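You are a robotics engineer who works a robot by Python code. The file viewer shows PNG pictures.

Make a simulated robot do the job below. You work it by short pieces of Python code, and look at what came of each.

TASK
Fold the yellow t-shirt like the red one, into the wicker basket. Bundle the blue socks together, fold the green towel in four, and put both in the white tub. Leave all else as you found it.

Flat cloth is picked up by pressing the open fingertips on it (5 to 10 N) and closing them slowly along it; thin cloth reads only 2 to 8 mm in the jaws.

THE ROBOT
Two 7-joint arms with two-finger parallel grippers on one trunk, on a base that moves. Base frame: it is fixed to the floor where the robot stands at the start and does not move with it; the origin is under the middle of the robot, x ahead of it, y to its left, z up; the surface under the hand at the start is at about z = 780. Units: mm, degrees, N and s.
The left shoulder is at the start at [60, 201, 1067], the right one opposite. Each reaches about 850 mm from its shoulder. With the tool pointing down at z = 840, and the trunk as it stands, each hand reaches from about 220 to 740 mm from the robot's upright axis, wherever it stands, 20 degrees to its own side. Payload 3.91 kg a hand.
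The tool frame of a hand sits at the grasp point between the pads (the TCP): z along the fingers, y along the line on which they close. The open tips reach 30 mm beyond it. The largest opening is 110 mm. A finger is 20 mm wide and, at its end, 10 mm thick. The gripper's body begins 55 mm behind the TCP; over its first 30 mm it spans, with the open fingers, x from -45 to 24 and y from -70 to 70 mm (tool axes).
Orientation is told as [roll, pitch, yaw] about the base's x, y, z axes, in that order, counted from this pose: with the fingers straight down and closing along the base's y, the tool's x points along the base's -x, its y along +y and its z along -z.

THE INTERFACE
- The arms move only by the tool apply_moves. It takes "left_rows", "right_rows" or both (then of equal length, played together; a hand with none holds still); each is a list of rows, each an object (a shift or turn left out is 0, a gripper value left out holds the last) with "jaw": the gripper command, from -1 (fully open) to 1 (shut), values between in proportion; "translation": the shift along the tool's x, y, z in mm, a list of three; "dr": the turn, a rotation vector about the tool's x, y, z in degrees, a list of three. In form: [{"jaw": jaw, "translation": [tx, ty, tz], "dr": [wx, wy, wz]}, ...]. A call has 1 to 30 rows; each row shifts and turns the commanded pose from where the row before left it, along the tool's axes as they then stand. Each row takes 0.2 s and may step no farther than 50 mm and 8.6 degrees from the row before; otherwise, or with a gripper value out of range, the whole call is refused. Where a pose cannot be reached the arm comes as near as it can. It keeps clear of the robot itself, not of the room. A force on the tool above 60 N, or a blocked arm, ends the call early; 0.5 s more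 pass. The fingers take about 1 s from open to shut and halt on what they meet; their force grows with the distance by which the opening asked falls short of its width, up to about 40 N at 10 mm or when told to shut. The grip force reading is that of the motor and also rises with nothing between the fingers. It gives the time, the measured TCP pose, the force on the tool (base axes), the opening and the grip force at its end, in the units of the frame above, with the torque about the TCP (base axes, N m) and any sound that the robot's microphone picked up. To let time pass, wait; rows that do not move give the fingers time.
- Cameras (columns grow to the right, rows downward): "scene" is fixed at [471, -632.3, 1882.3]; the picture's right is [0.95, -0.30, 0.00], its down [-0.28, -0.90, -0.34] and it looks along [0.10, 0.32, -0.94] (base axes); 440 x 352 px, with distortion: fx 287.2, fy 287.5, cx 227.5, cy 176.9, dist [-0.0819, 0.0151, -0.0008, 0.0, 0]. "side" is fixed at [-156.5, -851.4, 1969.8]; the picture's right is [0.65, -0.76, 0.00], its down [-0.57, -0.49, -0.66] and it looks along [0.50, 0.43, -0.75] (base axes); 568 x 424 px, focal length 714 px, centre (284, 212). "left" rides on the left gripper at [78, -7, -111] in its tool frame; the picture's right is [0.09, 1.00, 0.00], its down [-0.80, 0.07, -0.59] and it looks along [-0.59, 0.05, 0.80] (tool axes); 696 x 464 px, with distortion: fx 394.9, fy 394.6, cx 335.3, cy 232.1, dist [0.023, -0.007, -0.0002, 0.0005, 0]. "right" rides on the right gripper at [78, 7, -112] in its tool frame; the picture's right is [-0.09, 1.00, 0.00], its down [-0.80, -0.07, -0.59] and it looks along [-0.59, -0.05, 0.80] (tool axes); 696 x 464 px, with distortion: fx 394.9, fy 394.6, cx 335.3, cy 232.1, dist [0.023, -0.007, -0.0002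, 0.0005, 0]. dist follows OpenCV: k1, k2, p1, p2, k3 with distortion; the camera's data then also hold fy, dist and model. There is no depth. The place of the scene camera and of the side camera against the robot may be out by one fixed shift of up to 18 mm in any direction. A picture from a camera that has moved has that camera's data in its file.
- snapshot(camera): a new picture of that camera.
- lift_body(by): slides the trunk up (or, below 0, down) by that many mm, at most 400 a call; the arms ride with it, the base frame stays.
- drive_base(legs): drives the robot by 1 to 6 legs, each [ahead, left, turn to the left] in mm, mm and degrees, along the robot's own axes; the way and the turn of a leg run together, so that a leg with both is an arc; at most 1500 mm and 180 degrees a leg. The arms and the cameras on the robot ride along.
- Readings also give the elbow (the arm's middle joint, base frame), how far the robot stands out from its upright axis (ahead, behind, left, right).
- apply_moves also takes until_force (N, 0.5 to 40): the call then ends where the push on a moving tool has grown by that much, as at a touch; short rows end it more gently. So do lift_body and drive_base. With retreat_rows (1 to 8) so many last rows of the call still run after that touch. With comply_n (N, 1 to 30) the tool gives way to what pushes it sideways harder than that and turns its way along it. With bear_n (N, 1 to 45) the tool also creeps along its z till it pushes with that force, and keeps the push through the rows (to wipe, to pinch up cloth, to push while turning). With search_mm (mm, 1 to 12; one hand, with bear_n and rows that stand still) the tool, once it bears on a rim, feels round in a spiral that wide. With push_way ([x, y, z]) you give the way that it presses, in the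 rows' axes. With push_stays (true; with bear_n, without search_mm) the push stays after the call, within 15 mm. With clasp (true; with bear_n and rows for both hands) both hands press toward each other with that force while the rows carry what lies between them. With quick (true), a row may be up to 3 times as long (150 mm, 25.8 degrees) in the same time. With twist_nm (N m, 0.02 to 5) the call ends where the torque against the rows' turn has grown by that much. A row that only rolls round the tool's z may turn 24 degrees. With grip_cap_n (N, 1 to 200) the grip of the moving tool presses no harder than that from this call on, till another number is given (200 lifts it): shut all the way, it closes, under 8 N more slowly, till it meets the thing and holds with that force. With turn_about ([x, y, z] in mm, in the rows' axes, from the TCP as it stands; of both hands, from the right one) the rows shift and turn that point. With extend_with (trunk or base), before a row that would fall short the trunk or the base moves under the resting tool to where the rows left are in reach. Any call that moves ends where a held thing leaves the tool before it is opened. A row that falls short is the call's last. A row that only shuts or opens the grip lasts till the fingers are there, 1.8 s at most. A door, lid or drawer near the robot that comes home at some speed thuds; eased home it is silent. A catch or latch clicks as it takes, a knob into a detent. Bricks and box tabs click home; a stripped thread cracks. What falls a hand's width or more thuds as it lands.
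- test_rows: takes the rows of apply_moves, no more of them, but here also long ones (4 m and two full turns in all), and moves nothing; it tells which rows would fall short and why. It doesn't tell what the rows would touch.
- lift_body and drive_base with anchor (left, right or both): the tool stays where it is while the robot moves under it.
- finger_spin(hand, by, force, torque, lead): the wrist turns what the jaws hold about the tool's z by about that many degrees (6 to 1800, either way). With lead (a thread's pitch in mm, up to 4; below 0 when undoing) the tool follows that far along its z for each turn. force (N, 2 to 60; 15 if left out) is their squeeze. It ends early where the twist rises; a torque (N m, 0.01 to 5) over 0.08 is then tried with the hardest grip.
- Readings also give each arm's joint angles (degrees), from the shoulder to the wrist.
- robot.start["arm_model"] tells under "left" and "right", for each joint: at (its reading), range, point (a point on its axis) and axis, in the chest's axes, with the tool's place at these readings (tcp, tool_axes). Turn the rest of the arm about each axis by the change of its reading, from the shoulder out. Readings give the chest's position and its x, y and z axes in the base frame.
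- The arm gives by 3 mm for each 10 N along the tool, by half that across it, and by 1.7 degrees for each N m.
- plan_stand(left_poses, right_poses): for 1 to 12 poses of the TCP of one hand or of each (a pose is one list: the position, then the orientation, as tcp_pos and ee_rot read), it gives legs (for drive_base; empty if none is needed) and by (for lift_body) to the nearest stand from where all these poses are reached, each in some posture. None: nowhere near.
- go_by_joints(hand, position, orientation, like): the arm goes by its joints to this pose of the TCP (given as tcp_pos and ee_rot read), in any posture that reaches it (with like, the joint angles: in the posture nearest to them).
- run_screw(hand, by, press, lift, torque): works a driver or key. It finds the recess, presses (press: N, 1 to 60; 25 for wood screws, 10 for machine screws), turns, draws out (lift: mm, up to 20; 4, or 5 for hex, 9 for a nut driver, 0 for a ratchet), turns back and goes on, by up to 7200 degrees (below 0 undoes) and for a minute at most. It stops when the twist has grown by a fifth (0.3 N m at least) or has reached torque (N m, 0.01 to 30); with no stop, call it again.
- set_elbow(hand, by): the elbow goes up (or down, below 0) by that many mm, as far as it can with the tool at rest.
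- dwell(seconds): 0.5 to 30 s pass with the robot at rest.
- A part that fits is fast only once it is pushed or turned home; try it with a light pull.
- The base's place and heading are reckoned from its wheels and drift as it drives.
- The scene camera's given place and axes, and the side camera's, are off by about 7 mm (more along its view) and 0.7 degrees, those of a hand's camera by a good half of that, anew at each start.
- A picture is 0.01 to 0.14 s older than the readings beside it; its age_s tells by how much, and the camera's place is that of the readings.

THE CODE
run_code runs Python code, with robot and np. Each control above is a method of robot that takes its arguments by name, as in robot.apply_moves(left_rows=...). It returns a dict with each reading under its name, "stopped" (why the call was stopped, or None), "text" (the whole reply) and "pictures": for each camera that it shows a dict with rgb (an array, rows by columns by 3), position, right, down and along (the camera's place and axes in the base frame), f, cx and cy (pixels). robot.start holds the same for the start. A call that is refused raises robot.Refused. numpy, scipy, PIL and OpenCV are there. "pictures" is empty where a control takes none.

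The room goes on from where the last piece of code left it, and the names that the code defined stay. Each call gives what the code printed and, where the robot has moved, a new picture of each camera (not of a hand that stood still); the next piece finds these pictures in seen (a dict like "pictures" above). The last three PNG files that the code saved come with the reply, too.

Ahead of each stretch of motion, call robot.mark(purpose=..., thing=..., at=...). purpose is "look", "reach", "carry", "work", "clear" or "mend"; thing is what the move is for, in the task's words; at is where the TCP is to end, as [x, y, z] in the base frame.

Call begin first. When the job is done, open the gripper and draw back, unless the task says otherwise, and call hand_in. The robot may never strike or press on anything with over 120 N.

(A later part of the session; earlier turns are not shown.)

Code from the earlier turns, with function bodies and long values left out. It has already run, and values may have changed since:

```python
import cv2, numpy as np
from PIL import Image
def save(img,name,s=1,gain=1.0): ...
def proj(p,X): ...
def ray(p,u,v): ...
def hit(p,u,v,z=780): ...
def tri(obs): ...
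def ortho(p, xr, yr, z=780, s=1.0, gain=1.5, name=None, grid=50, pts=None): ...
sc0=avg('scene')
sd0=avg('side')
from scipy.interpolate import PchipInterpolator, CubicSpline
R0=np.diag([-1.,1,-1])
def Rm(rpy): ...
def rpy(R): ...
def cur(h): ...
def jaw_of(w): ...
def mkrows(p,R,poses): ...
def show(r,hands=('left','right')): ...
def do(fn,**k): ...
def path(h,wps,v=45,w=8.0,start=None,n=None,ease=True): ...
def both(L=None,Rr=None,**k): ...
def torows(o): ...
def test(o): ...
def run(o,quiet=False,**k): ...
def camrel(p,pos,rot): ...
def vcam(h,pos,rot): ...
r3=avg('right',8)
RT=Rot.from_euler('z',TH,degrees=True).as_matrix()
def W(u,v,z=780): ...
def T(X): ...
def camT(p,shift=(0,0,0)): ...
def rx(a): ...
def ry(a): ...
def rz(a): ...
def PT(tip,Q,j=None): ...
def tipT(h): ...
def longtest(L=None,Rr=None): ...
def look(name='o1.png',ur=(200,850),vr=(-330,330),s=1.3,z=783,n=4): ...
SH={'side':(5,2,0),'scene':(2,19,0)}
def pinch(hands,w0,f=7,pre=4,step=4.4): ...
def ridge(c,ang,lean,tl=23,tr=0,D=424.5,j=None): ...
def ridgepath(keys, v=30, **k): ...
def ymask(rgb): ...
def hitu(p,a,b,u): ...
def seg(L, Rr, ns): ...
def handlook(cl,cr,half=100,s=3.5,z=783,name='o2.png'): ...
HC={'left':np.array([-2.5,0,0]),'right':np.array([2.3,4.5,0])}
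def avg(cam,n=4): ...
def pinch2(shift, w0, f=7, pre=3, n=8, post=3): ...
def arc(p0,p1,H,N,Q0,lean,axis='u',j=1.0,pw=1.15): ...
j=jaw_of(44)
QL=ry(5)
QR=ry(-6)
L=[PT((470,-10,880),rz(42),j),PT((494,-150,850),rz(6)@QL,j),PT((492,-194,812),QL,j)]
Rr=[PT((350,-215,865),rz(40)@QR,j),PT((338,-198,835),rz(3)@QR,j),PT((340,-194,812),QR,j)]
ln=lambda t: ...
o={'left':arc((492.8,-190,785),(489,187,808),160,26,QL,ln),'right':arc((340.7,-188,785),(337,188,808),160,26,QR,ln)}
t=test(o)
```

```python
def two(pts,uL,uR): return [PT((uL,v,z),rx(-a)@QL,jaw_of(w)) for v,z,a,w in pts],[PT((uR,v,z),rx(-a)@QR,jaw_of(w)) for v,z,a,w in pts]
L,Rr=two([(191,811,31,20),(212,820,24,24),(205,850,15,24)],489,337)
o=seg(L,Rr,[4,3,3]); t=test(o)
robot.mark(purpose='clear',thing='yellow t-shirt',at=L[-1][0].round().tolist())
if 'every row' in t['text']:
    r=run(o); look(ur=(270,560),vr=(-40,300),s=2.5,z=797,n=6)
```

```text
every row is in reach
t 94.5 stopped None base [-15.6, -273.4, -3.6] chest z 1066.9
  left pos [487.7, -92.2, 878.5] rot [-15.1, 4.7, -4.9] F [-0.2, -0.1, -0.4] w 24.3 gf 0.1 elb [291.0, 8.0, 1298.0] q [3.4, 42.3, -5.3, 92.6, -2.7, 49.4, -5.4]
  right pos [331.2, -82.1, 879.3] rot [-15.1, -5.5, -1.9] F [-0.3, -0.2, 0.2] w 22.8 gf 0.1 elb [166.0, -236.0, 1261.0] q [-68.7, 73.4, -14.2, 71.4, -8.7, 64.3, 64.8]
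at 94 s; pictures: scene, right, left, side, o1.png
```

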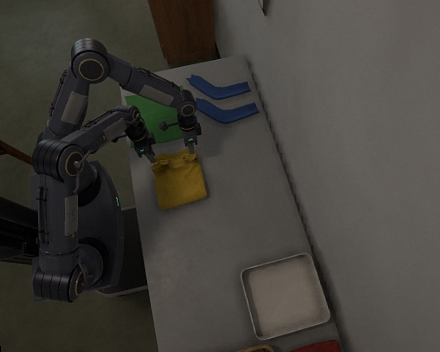

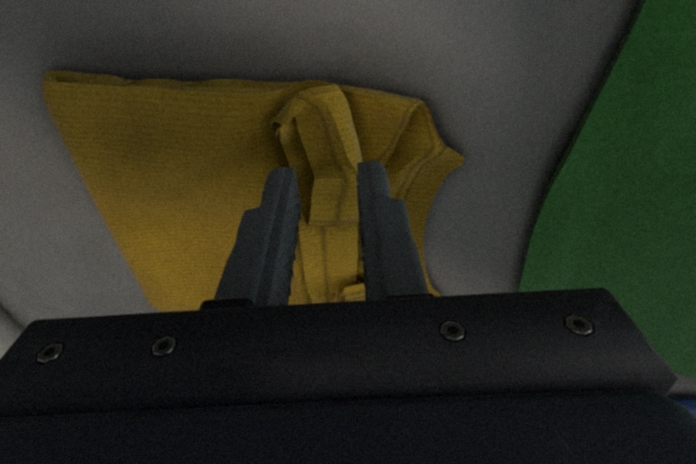

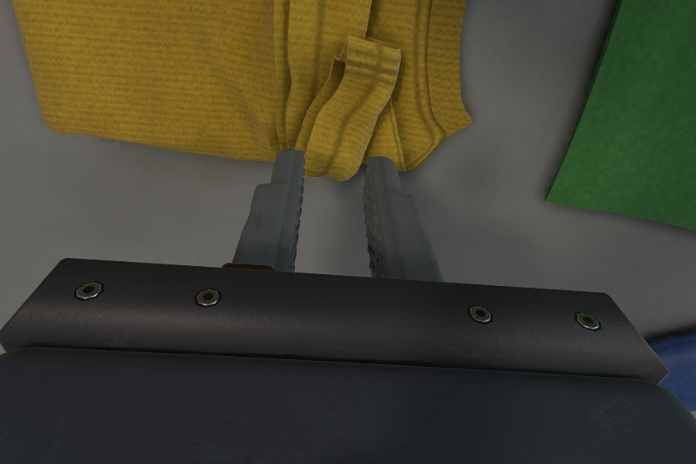

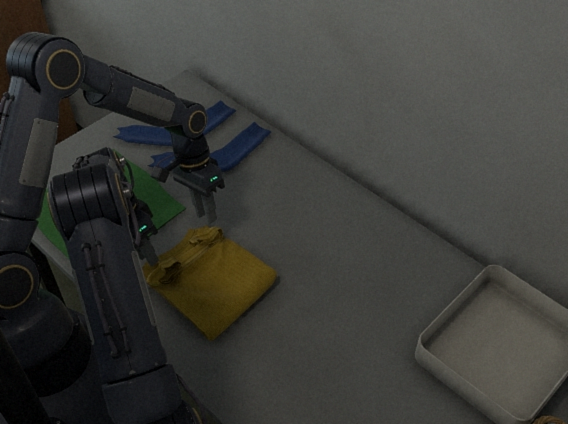

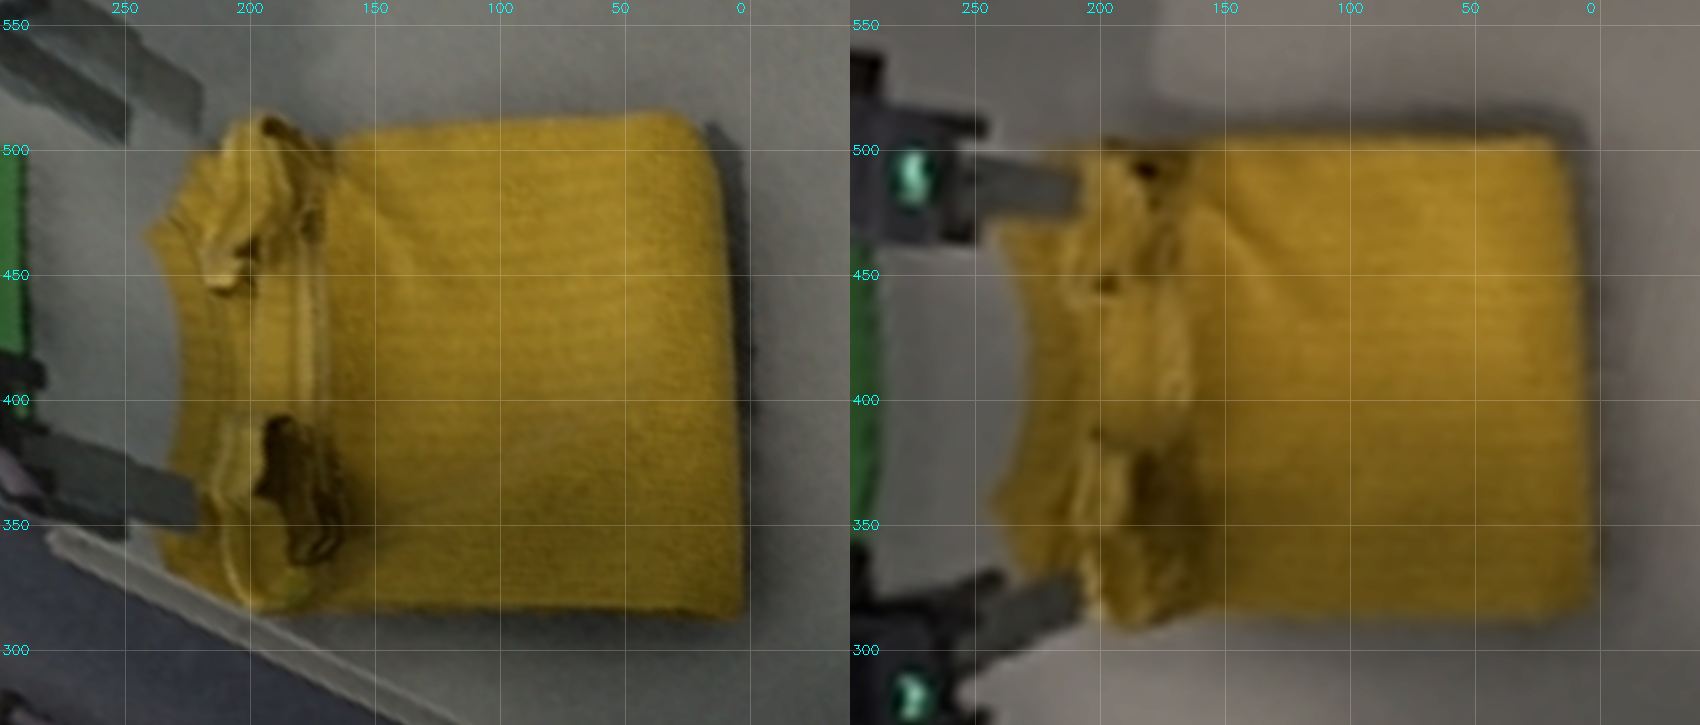

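```python
L,Rr=two([(150,832,6,8),(140,803,4,8),(185,802,4,8),(238,799,4,8),(235,850,2,24)],487,343)
o=seg(L,Rr,[3,3,4,4,3]); t=test(o)
robot.mark(purpose='work',thing='yellow t-shirt hem',at=L[3][0].round().tolist())
if 'every row' in t['text']:
    r=run(o); look(ur=(270,560),vr=(-40,300),s=2.5,z=797,n=6)
```

```text
every row is in reach
t 98.3 stopped None base [-15.7, -273.4, -3.6] chest z 1066.9
  left pos [487.5, -68.6, 880.1] rot [-2.0, 5.3, -3.6] F [-0.1, -0.1, -0.2] w 23.9 gf 0.1 elb [290.0, -27.0, 1309.0] q [-5.8, 42.6, -14.2, 93.3, -11.8, 49.4, 4.1]
  right pos [338.5, -59.4, 880.1] rot [-2.1, -6.2, -3.3] F [-0.2, -0.3, -0.2] w 23.9 gf 0.0 elb [175.0, -254.0, 1277.0] q [-66.2, 69.6, -11.9, 76.4, -6.6, 50.8, 64.1]
at 98 s; pictures: scene, right, left, side, o1.png
```

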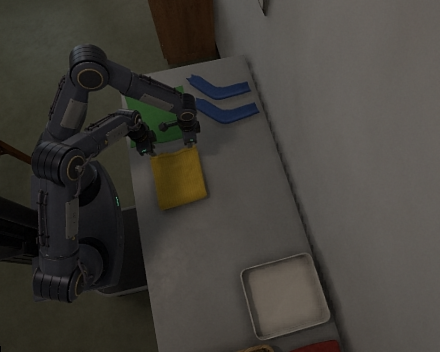

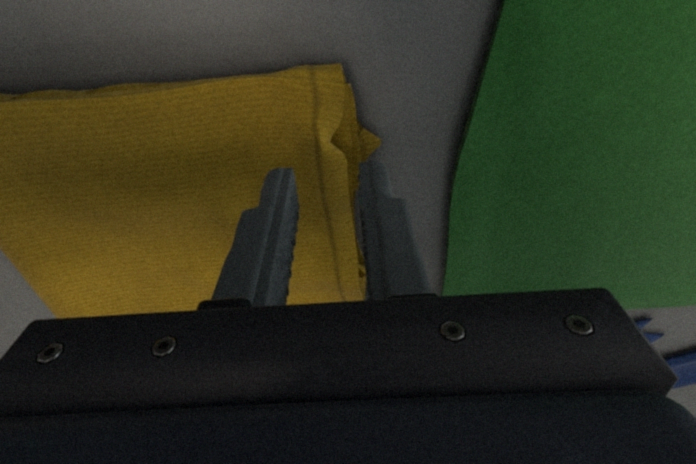

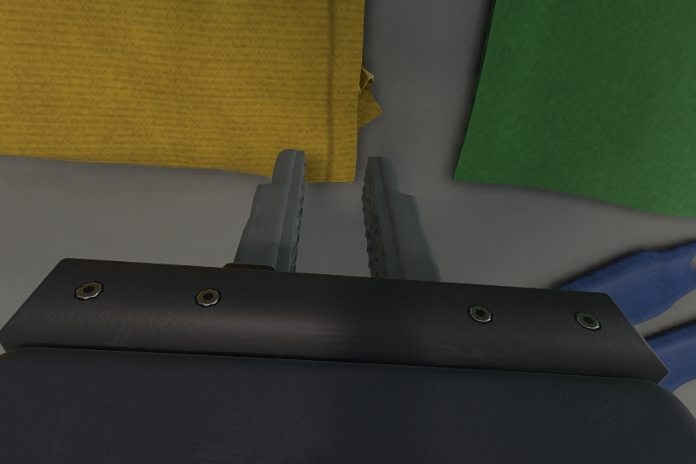

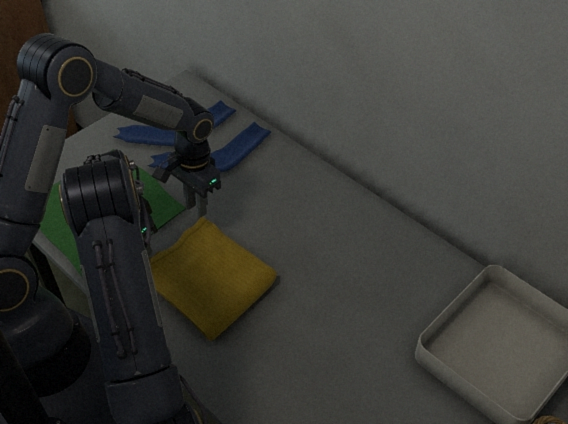

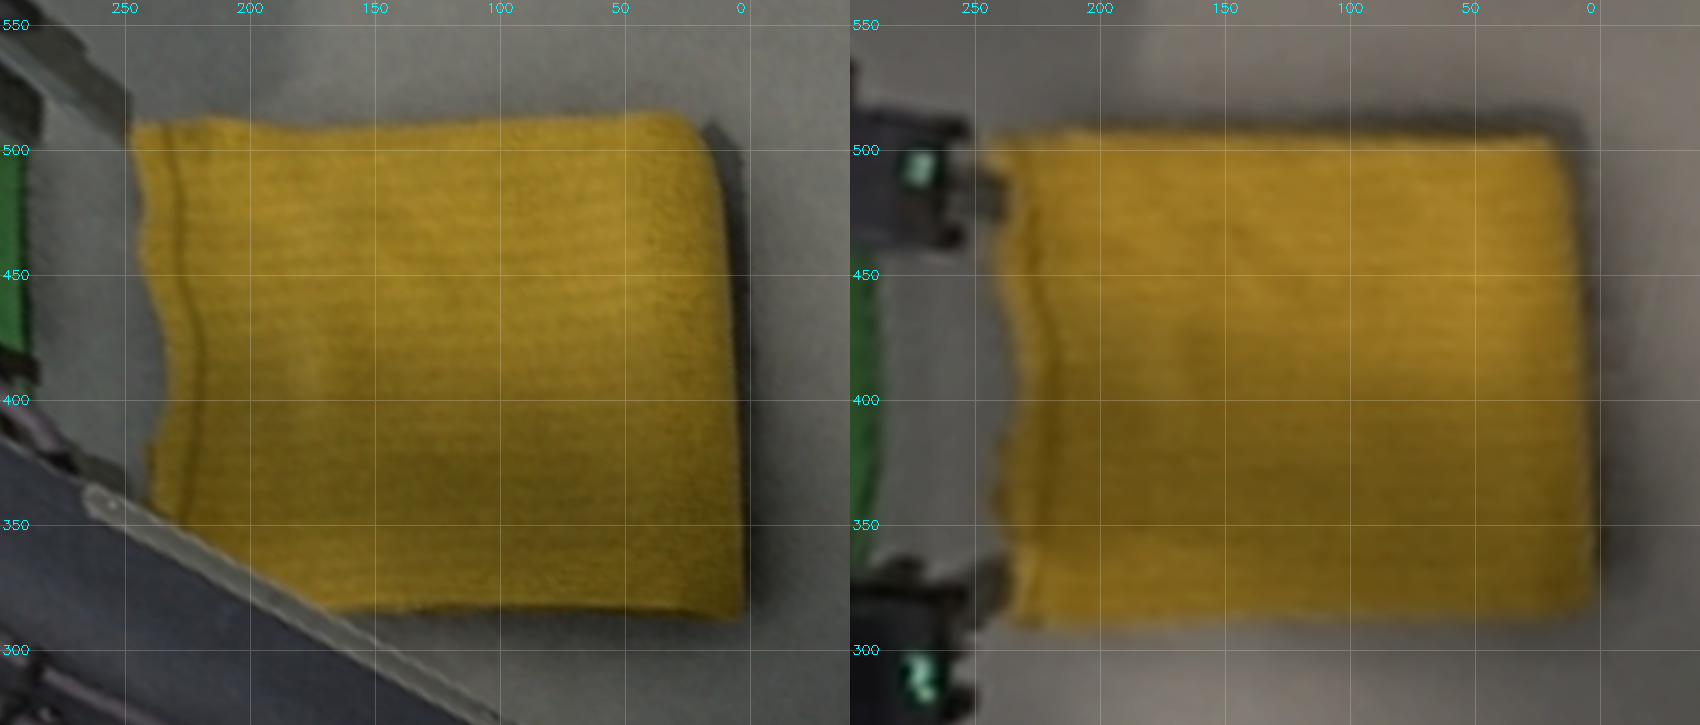

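```python
r3c=dict(r3); 
Rlook=Rm([0,-8.0,-79.7]); r3c['position']=r3['position']+Rlook@HC['right']
c3=camT(r3c); cs=camT(sc0,SH['scene']); cd=camT(sd0,SH['side'])
for z in (785,840,860,880):
    print('z',z)
    for n,(u,v) in dict(floor_nearR=(94,208),floor_farR=(338,229),floor_farL=(384,15),floor_nearL=(38,0),rim_nearR=(62,243),rim_farR=(346,271),rim_farL=(412,18),rim_near=(2,120),rim_far=(381,150),rim_right=(200,258)).items():
        print('   ',n,hit(c3,u,v,z).round(0)[:2],end='')
    print(); print('   scene rim corner',hit(cs,269,346.5,z).round(0),' side',hit(cd,551,417,z).round(0))
print('table corner',hit(c3,493,264,780).round(0), 'wall line', hit(c3,499,280,780).round(0),hit(c3,505,291,780).round(0))
Image.fromarray(np.hstack([ortho(c3,(150,700),(-1000,-500),s=1.1,z=z) for z in (785,860)]+[ortho(cs,(150,700),(-1000,-500),s=1.1,z=860)])).save('o1.png')
Image.fromarray(np.vstack([np.hstack([ortho(c,(520,860),(-600,-250),s=1.4,z=z,gain=1.5) for c in (cs,cd)]) for z in (783,840)])).save('o2.png')
```

```text
z 785
    floor_nearR [ 248. -852.]    floor_farR [ 584. -844.]    floor_farL [ 582. -558.]    floor_nearL [ 265. -595.]    rim_nearR [ 184. -931.]    rim_farR [ 612. -936.]    rim_farL [ 609. -557.]    rim_near [ 183. -730.]    rim_far [ 615. -704.]    rim_right [ 381. -937.]
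   scene rim corner [ 594. -559.  785.]  side [ 628. -537.  785.]
z 840
    floor_nearR [ 283. -799.]    floor_farR [ 575. -792.]    floor_farL [ 573. -544.]    floor_nearL [ 298. -576.]    rim_nearR [ 228. -867.]    rim_farR [ 599. -872.]    rim_farL [ 597. -543.]    rim_near [ 226. -693.]    rim_far [ 601. -671.]    rim_right [ 399. -872.]
   scene rim corner [ 590. -546.  840.]  side [ 595. -539.  840.]
z 860
    floor_nearR [ 296. -780.]    floor_farR [ 571. -773.]    floor_farL [ 570. -539.]    floor_nearL [ 310. -569.]    rim_nearR [ 244. -844.]    rim_farR [ 594. -848.]    rim_farL [ 592. -538.]    rim_near [ 242. -679.]    rim_far [ 596. -658.]    rim_right [ 405. -849.]
   scene rim corner [ 588. -542.  860.]  side [ 582. -540.  860.]
z 880
    floor_nearR [ 309. -760.]    floor_farR [ 568. -754.]    floor_farL [ 566. -534.]    floor_nearL [ 322. -562.]    rim_nearR [ 260. -821.]    rim_farR [ 589. -825.]    rim_farL [ 587. -533.]    rim_near [ 258. -666.]    rim_far [ 591. -646.]    rim_right [ 412. -825.]
   scene rim corner [ 587. -537.  880.]  side [ 570. -541.  880.]
table corner [ 846. -891.  780.] wall line [ 874. -929.  780.] [ 898. -956.  780.]
at 98 s; pictures: o1.png, o2.png
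```

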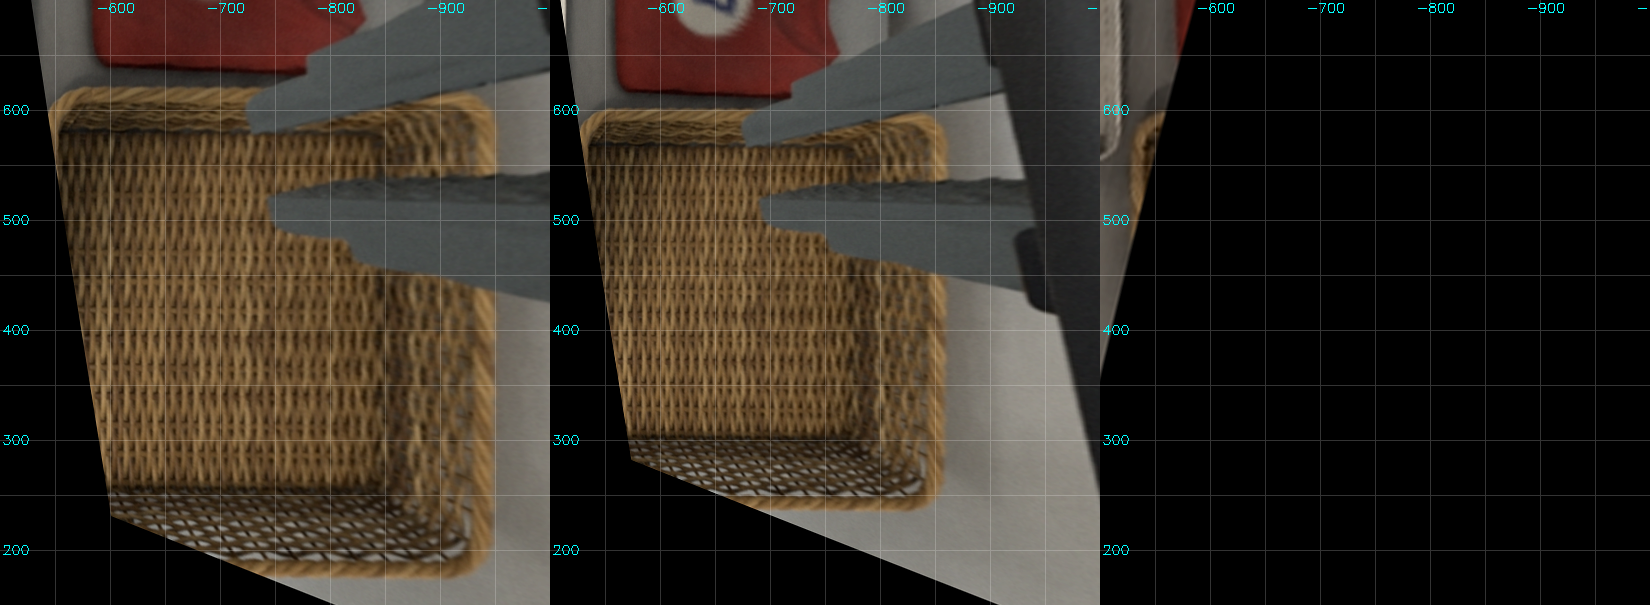

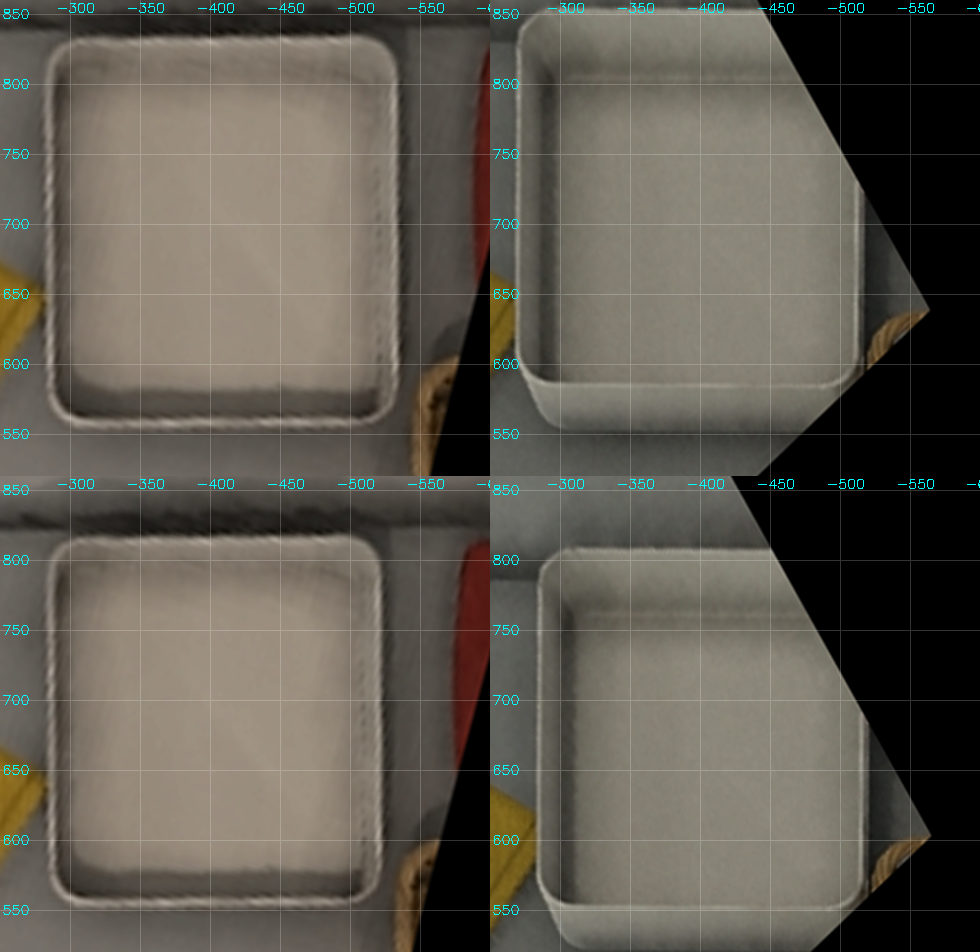

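```python
j=jaw_of(52)
A=15
GL=rx(A)@QL; GR=rx(A)@QR
L=[PT((485,70,850),rx(12)@QL,j),PT((484,32,822),GL,j)]
Rr=[PT((340,62,850),rx(12)@QR,j),PT((340,24,822),GR,j)]
o=seg(L,Rr,[6,3]); t=test(o)
robot.mark(purpose='reach',thing='folded yellow t-shirt',at=PT((484,32,790),GL)[0].round().tolist())
if 'every row' in t['text']:
    r=run(o); handlook((490,30),(350,30),half=80,s=4.5,z=793); print(tipT('left'),tipT('right'))
```

```text
every row is in reach
t 101.3 stopped None base [-15.6, -273.4, -3.6] chest z 1067.0
  left pos [471.9, -279.6, 849.9] rot [15.1, 4.9, -2.5] F [-0.4, 0.1, -0.3] w 52.4 gf 0.2 elb [296.1, -212.0, 1266.0] q [-36.5, 64.6, -17.8, 80.1, -14.9, 58.3, 37.4]
  right pos [321.6, -277.9, 849.8] rot [15.1, -5.9, -5.4] F [-0.2, -0.1, 0.1] w 52.1 gf 0.0 elb [230.0, -426.0, 1337.0] q [-38.3, 46.8, -8.8, 125.0, -11.4, 6.1, 43.6]
[484.30372561  32.18881251 821.04167657] [340.0384818   24.39960257 820.98924963]
at 101 s; pictures: scene, right, left, side, o2.png
```

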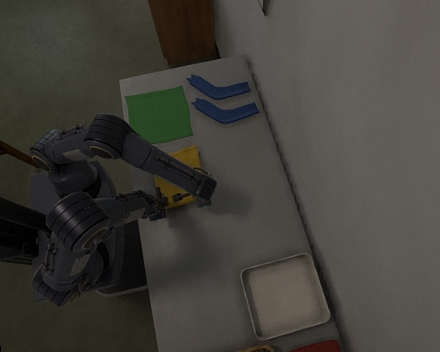

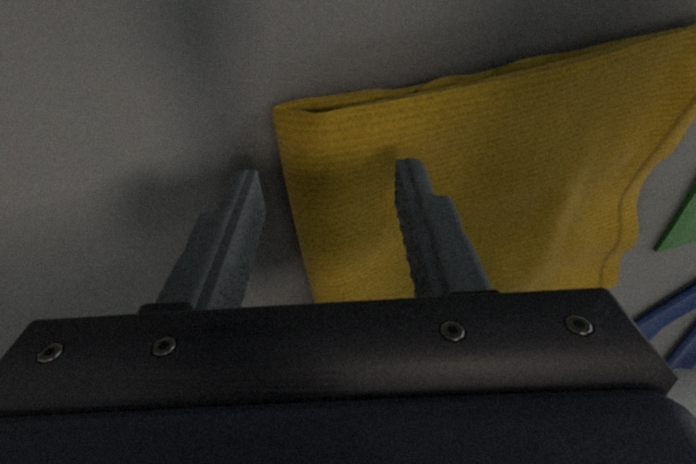

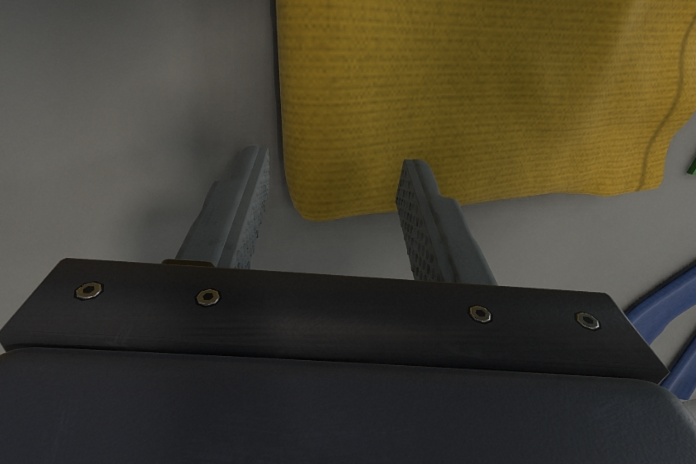

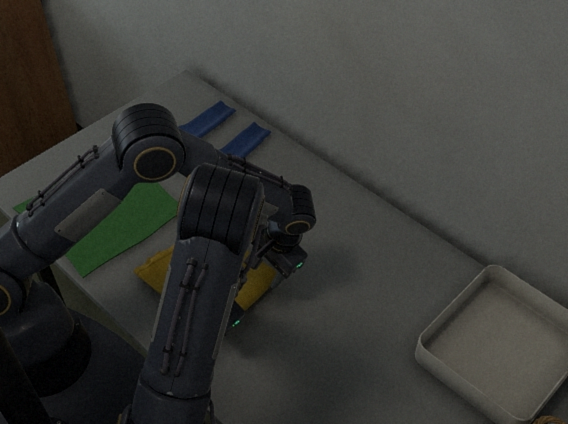

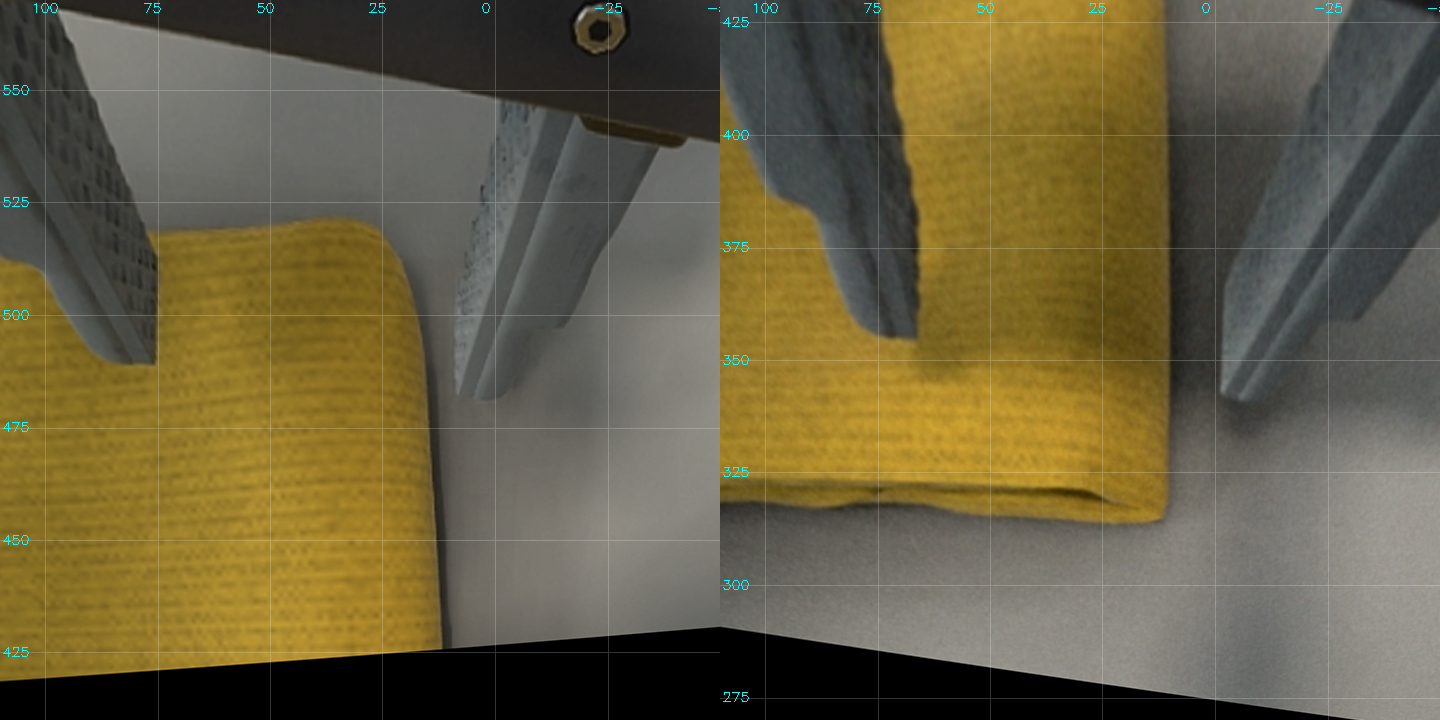

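```python
o=seg([PT((484,33,802),GL,j),PT((484,33,792.5),GL,j)],[PT((340,27,802),GR,j),PT((340,27,792.5),GR,j)],[2,3])
r=run(o)
r=pinch2({'left':(0,0,0),'right':(0,0,0)},52,f=7,pre=2,n=12)
look(ur=(270,560),vr=(-40,300),s=2.5,z=797,n=4)
```

```text
t 102.8 stopped None base [-15.6, -273.4, -3.6] chest z 1067.0
  left pos [471.5, -278.8, 821.6] rot [15.2, 4.9, -2.5] F [-0.2, 0.1, 0.1] w 52.4 gf 0.3 elb [305.0, -219.0, 1249.0] q [-35.5, 67.9, -17.8, 79.7, -15.0, 55.3, 37.9]
  right pos [321.2, -275.1, 821.5] rot [15.1, -5.9, -4.9] F [0.0, -0.3, 0.3] w 52.1 gf 0.0 elb [250.0, -409.0, 1317.0] q [-37.5, 52.4, -9.1, 124.0, -11.6, 1.4, 43.0]
t 117.6 stopped None base [-15.6, -273.4, -3.6] chest z 1067.0
  left pos [471.1, -276.9, 818.2] rot [15.6, 4.9, -2.1] F [-1.9, 1.5, 7.6] w 8.7 gf 31.1 elb [306.0, -221.0, 1246.0] q [-35.5, 68.5, -18.1, 79.5, -15.0, 55.2, 38.3]
  right pos [322.6, -273.3, 815.0] rot [15.4, -5.7, -5.0] F [-0.2, -0.6, 7.1] w 8.7 gf 17.7 elb [257.0, -408.0, 1311.0] q [-36.6, 53.8, -8.6, 123.3, -11.5, 0.6, 42.6]
[array([483.3,  35.1, 789.4]), array([340.6,  29.2, 786.2])]
at 118 s; pictures: scene, right, left, side, o1.png
```

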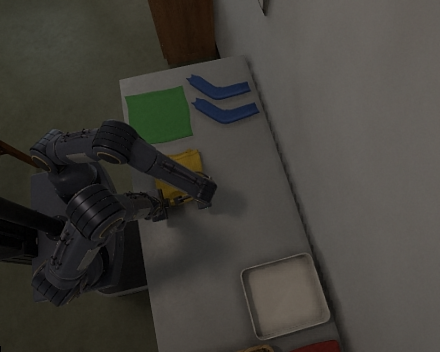

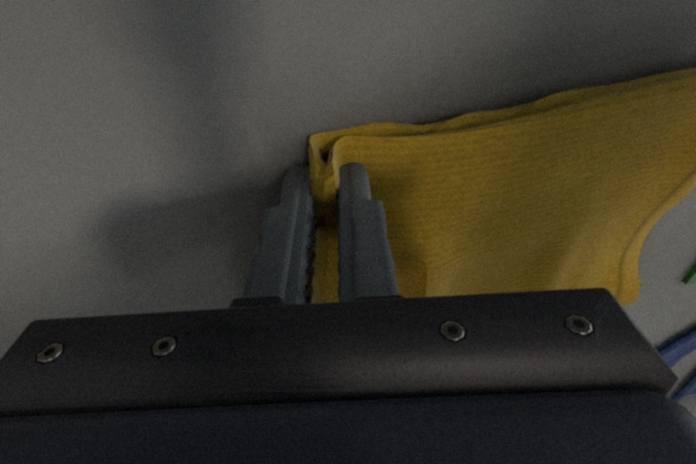

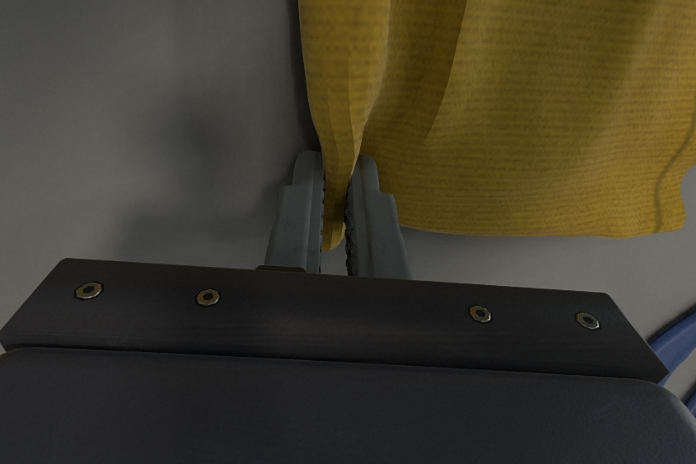

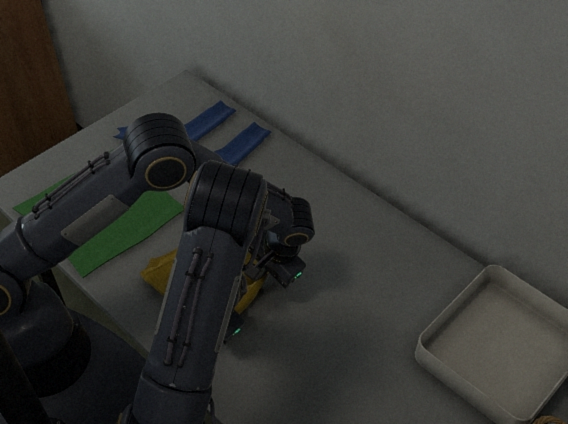

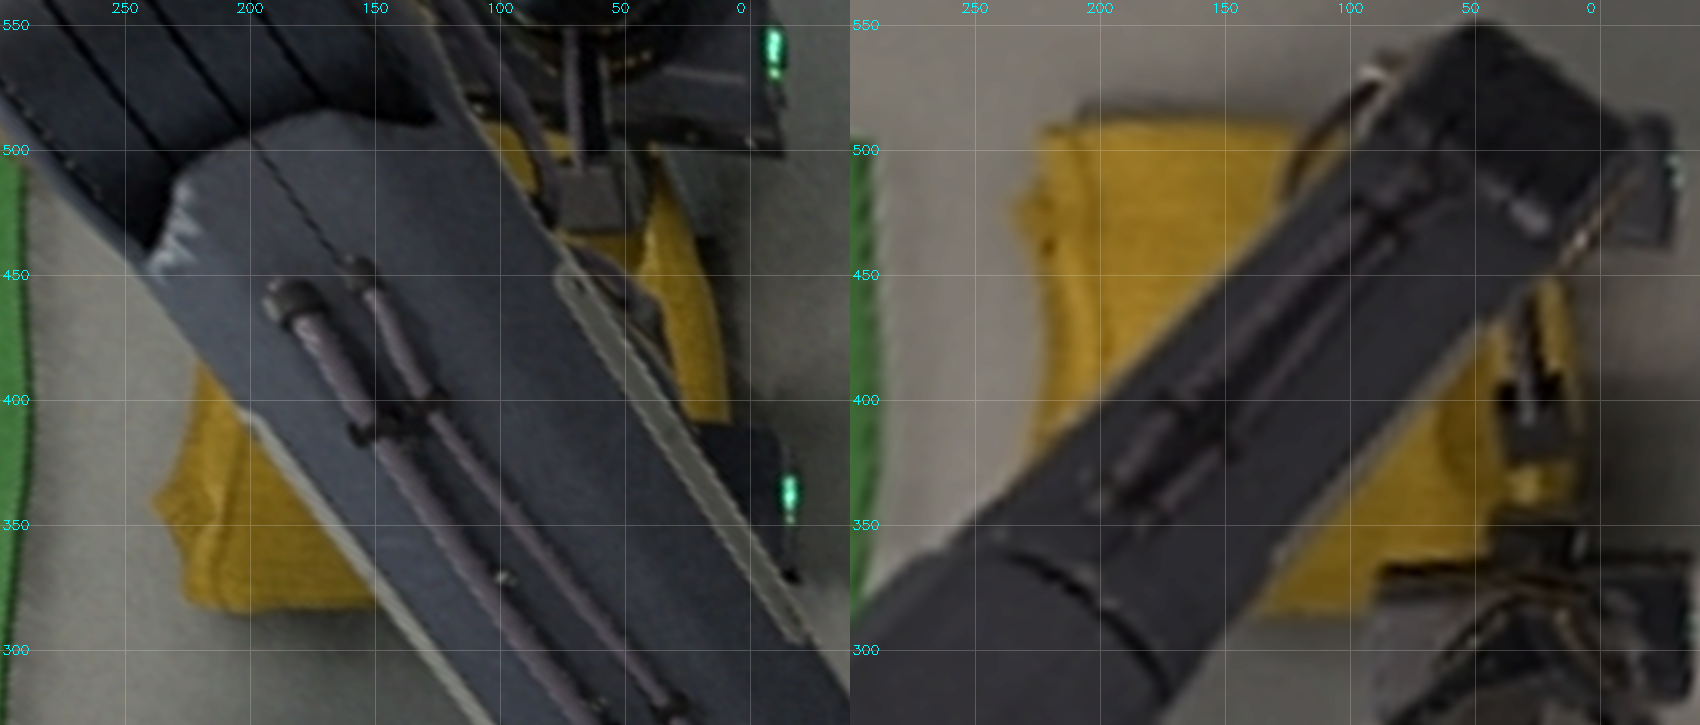

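```python
def grab2():
    tl,tr=tipT('left'),tipT('right'); c=(tl+tr)/2
    return dict(c=c,dl=tl-c,dr=tr-c,Ql=RT.T@cur('left')[1]@R0,Qr=RT.T@cur('right')[1]@R0)
G=grab2(); G['dl'][2]=0; G['dr'][2]=0
def rig(c,ang,lean,j=1.0):
    c=np.array(c,float); B=rz(ang)@rx(lean-15)
    return PT(c+rz(ang)@G['dl'],B@G['Ql'],j),PT(c+rz(ang)@G['dr'],B@G['Qr'],j)
def rigpath(keys,v=30,j=1.0):
    K=np.array(keys,float)
    d=np.linalg.norm(np.diff(K[:,:3],axis=0),axis=1)+np.abs(np.diff(K[:,3]))*1.5+np.abs(np.diff(K[:,4]))*1.0
    s=np.r_[0,np.cumsum(d)]; f=PchipInterpolator(s,K)
    N=int(np.ceil(s[-1]/v)); tt=np.linspace(0,1,N+1)[1:]; tt=0.6*tt+0.4*tt*tt*(3-2*tt)
    ps=[rig(f(t)[:3],f(t)[3],f(t)[4],j) for t in tt*s[-1]]
    return {'left':[a[0] for a in ps],'right':[a[1] for a in ps]}
o=rigpath([(*G['c'],0,15),(412,60,860,0,8),(412,95,960,2,0),(415,85,1030,12,0),(435,-60,1085,52,-4),(470,-241,1090,87.6,-8)],v=28)
print(len(o['left'])); t=test(o)
robot.mark(purpose='carry',thing='folded yellow t-shirt',at=W(352,-773,835).round().tolist())
if 'every row' in t['text']:
    r=run(o); print(tipT('left'),tipT('right'))
    save(robot.snapshot(camera='side')['pictures']['side']['rgb'],'c.png',2.2,1.9)
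```

```text
27
every row is in reach
t 124.0 stopped None base [-15.6, -273.4, -3.6] chest z 1067.0
  left pos [437.4, -468.2, 1117.7] rot [-7.7, 5.4, 83.1] F [-0.2, -0.1, -0.3] w 7.6 gf 26.8 elb [183.0, -231.0, 1340.0] q [-59.9, 52.4, -26.3, 57.9, 5.2, 76.9, 126.8]
  right pos [428.3, -617.4, 1119.0] rot [-7.8, -5.7, 84.7] F [-0.1, 0.1, -0.5] w 7.6 gf 12.3 elb [95.0, -581.0, 1383.0] q [-12.4, 11.9, -21.7, 87.3, -9.3, 71.4, -95.7]
[ 468.18956932 -168.99603835 1088.10244456] [ 468.78125411 -312.61854258 1089.42452529]
at 124 s; pictures: scene, right, left, side, c.png
```

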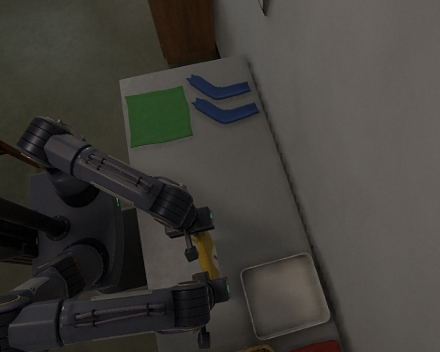

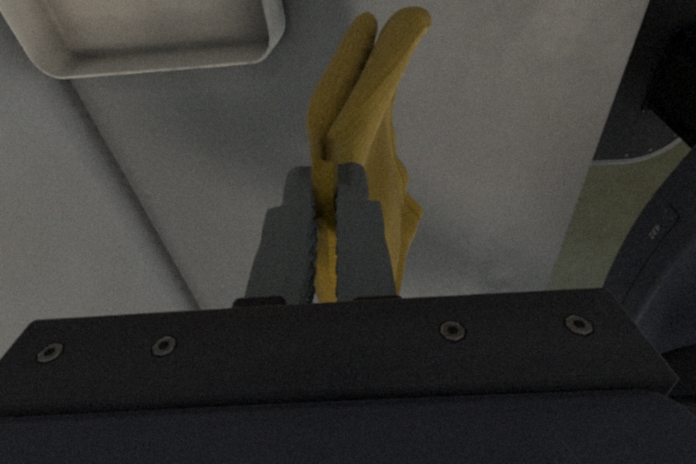

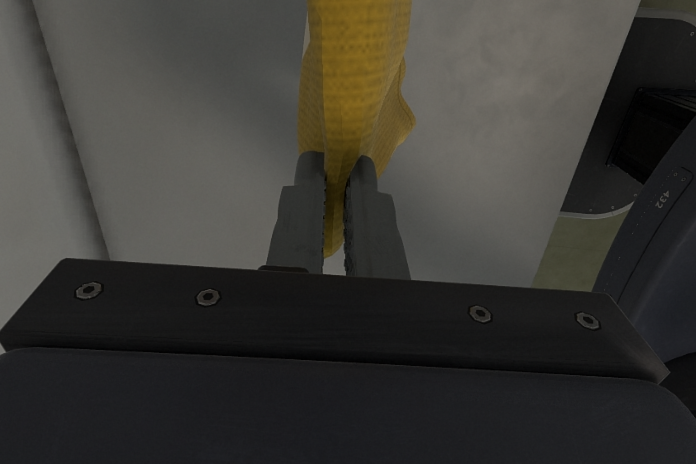

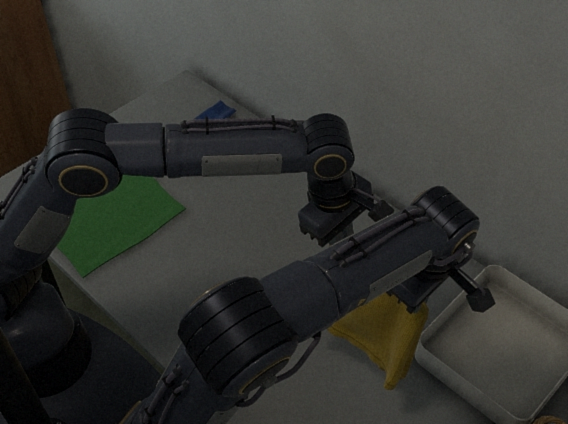

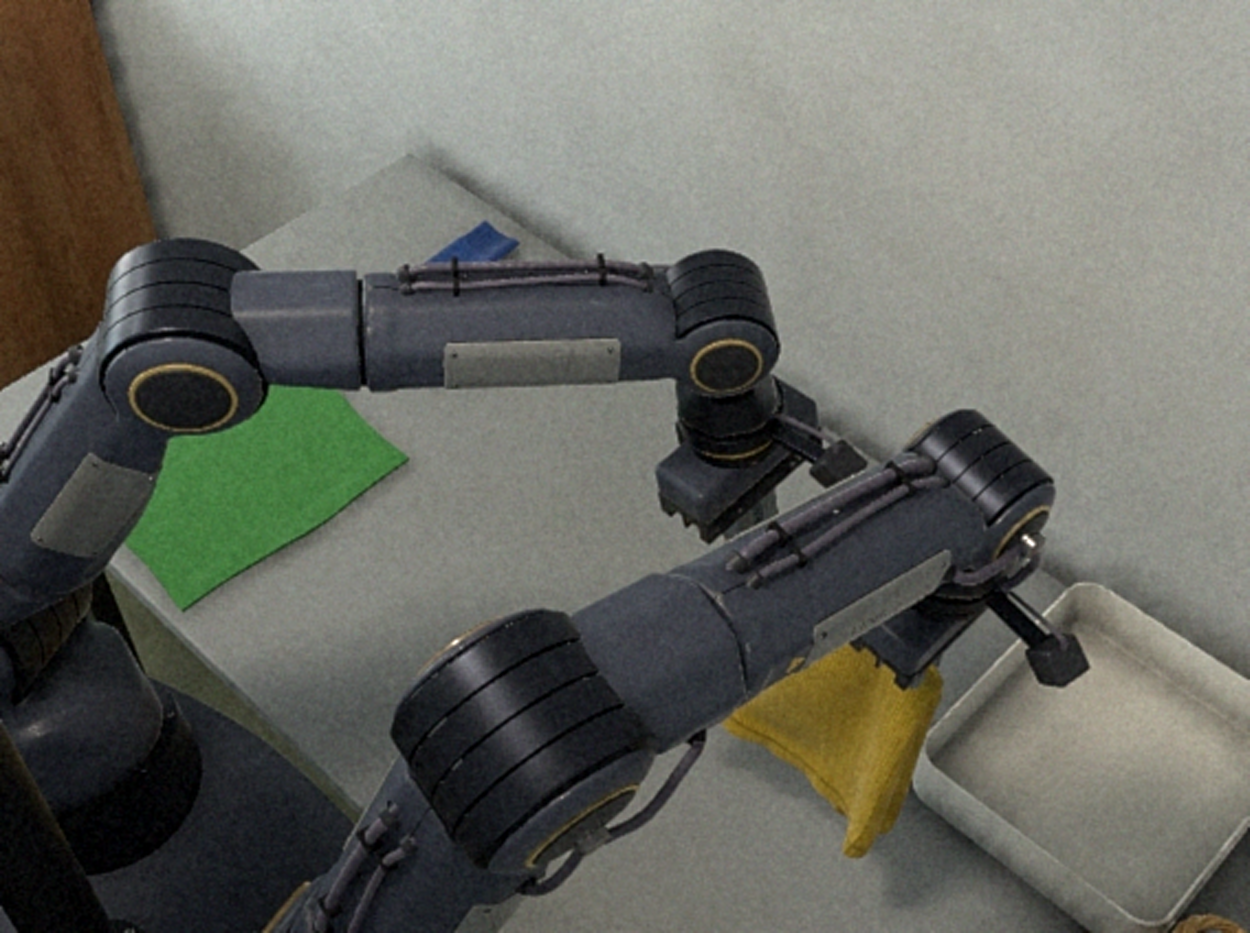

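```python
pr=camT(avg('right',3)); pl=camT(avg('left',3)); sd=camT(avg('side',5),SH['side']); sc=camT(avg('scene',5),SH['scene'])
print(tri([(pr,420,12),(sd,388,389)]))
print(tri([(pr,421,208),(pl,414,125),(sd,331,328)]))
print(tri([(pr,421,208),(pl,414,125)]))
a=cv2.resize(np.clip(sd['rgb'][270:410,300:450]*2.3,0,255).astype(np.uint8),None,fx=5,fy=5,interpolation=cv2.INTER_CUBIC)
b=cv2.resize(np.clip(pr['rgb'][0:280,250:490]*2.0,0,255).astype(np.uint8),None,fx=2.5,fy=2.5,interpolation=cv2.INTER_CUBIC)
Image.fromarray(np.hstack([a,b])).save('c.png')
```

```text
(array([ 425.61328766, -320.5040553 ,  880.90550015]), [array([-0.1,  1.3]), array([0.4, 0.4])])
(array([ 426.84842693, -167.65853289,  923.79899705]), [array([-3.5, -1. ]), array([  3.3, -26.8]), array([-9.6, -7.3])])
(array([ 422.86641707, -138.49746496,  889.33388086]), [array([-0.6, -0. ]), array([0.7, 0.1])])
at 124 s; pictures: c.png
```

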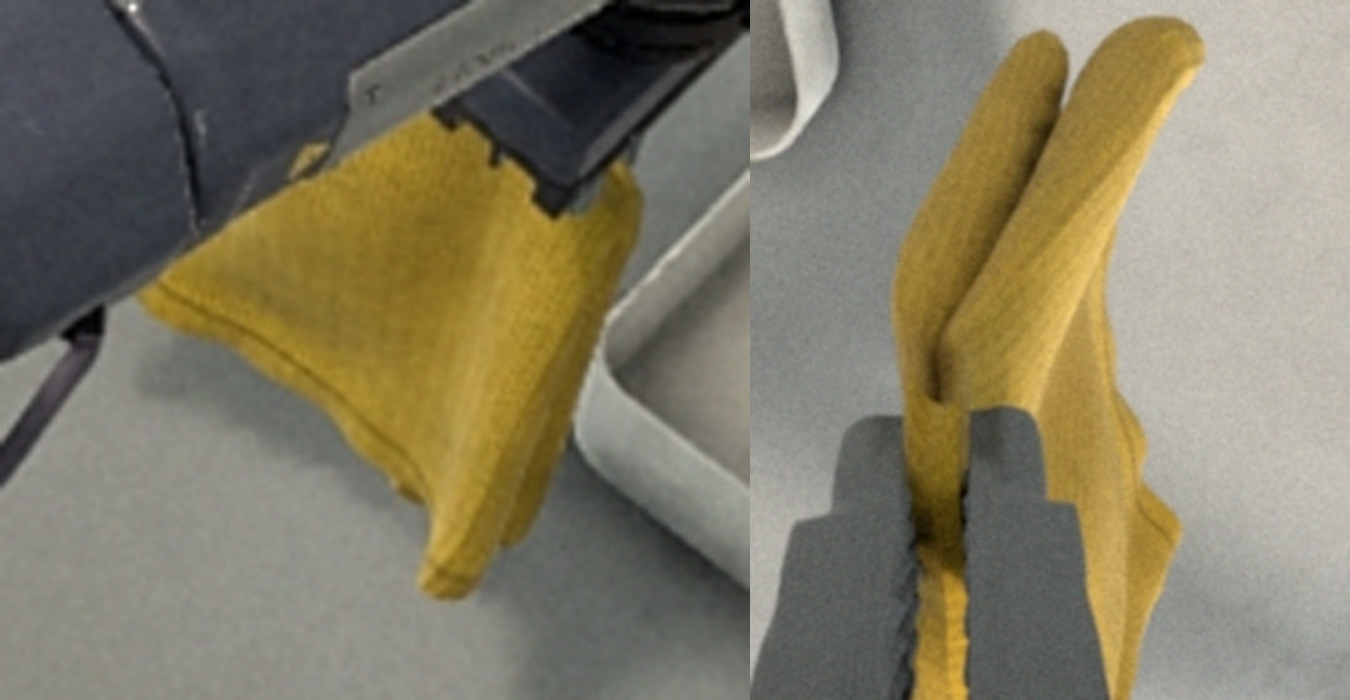

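```python
r=do('drive_base',legs=[[0,-460,0]]); show(r); print(r['stands out'],tipT('left'),tipT('right'))
pr=camT(avg('right',3)); pl=camT(avg('left',3))
Image.fromarray(np.vstack([np.hstack([ortho(p,(200,650),(-950,-450),s=1.3,z=z,gain=g) for p,g in ((pl,1.5),(pr,1.8))]) for z in (785,850)])).save('o1.png')
```

```text
t 127.3 stopped None base [-46.6, -735.6, -3.9] chest z 1067.0
  left pos [402.4, -928.9, 1118.6] rot [-7.7, 5.5, 83.2] F [0.0, -0.3, -0.5] w 7.6 gf 27.0 elb [149.0, -691.0, 1341.0] q [-59.8, 52.2, -26.4, 58.0, 5.2, 76.9, 127.0]
  right pos [392.3, -1077.9, 1119.6] rot [-7.8, -5.6, 84.5] F [0.1, 0.1, -0.4] w 7.6 gf 12.9 elb [59.0, -1042.0, 1383.0] q [-12.6, 11.9, -21.7, 87.4, -9.3, 71.5, -95.5]
[510.0, 290.0, 300.0, 430.0] [ 462.18861576 -631.02946559 1089.00737271] [ 461.77546756 -774.5364335  1090.01941808]
at 128 s; pictures: scene, right, left, side, o1.png
```

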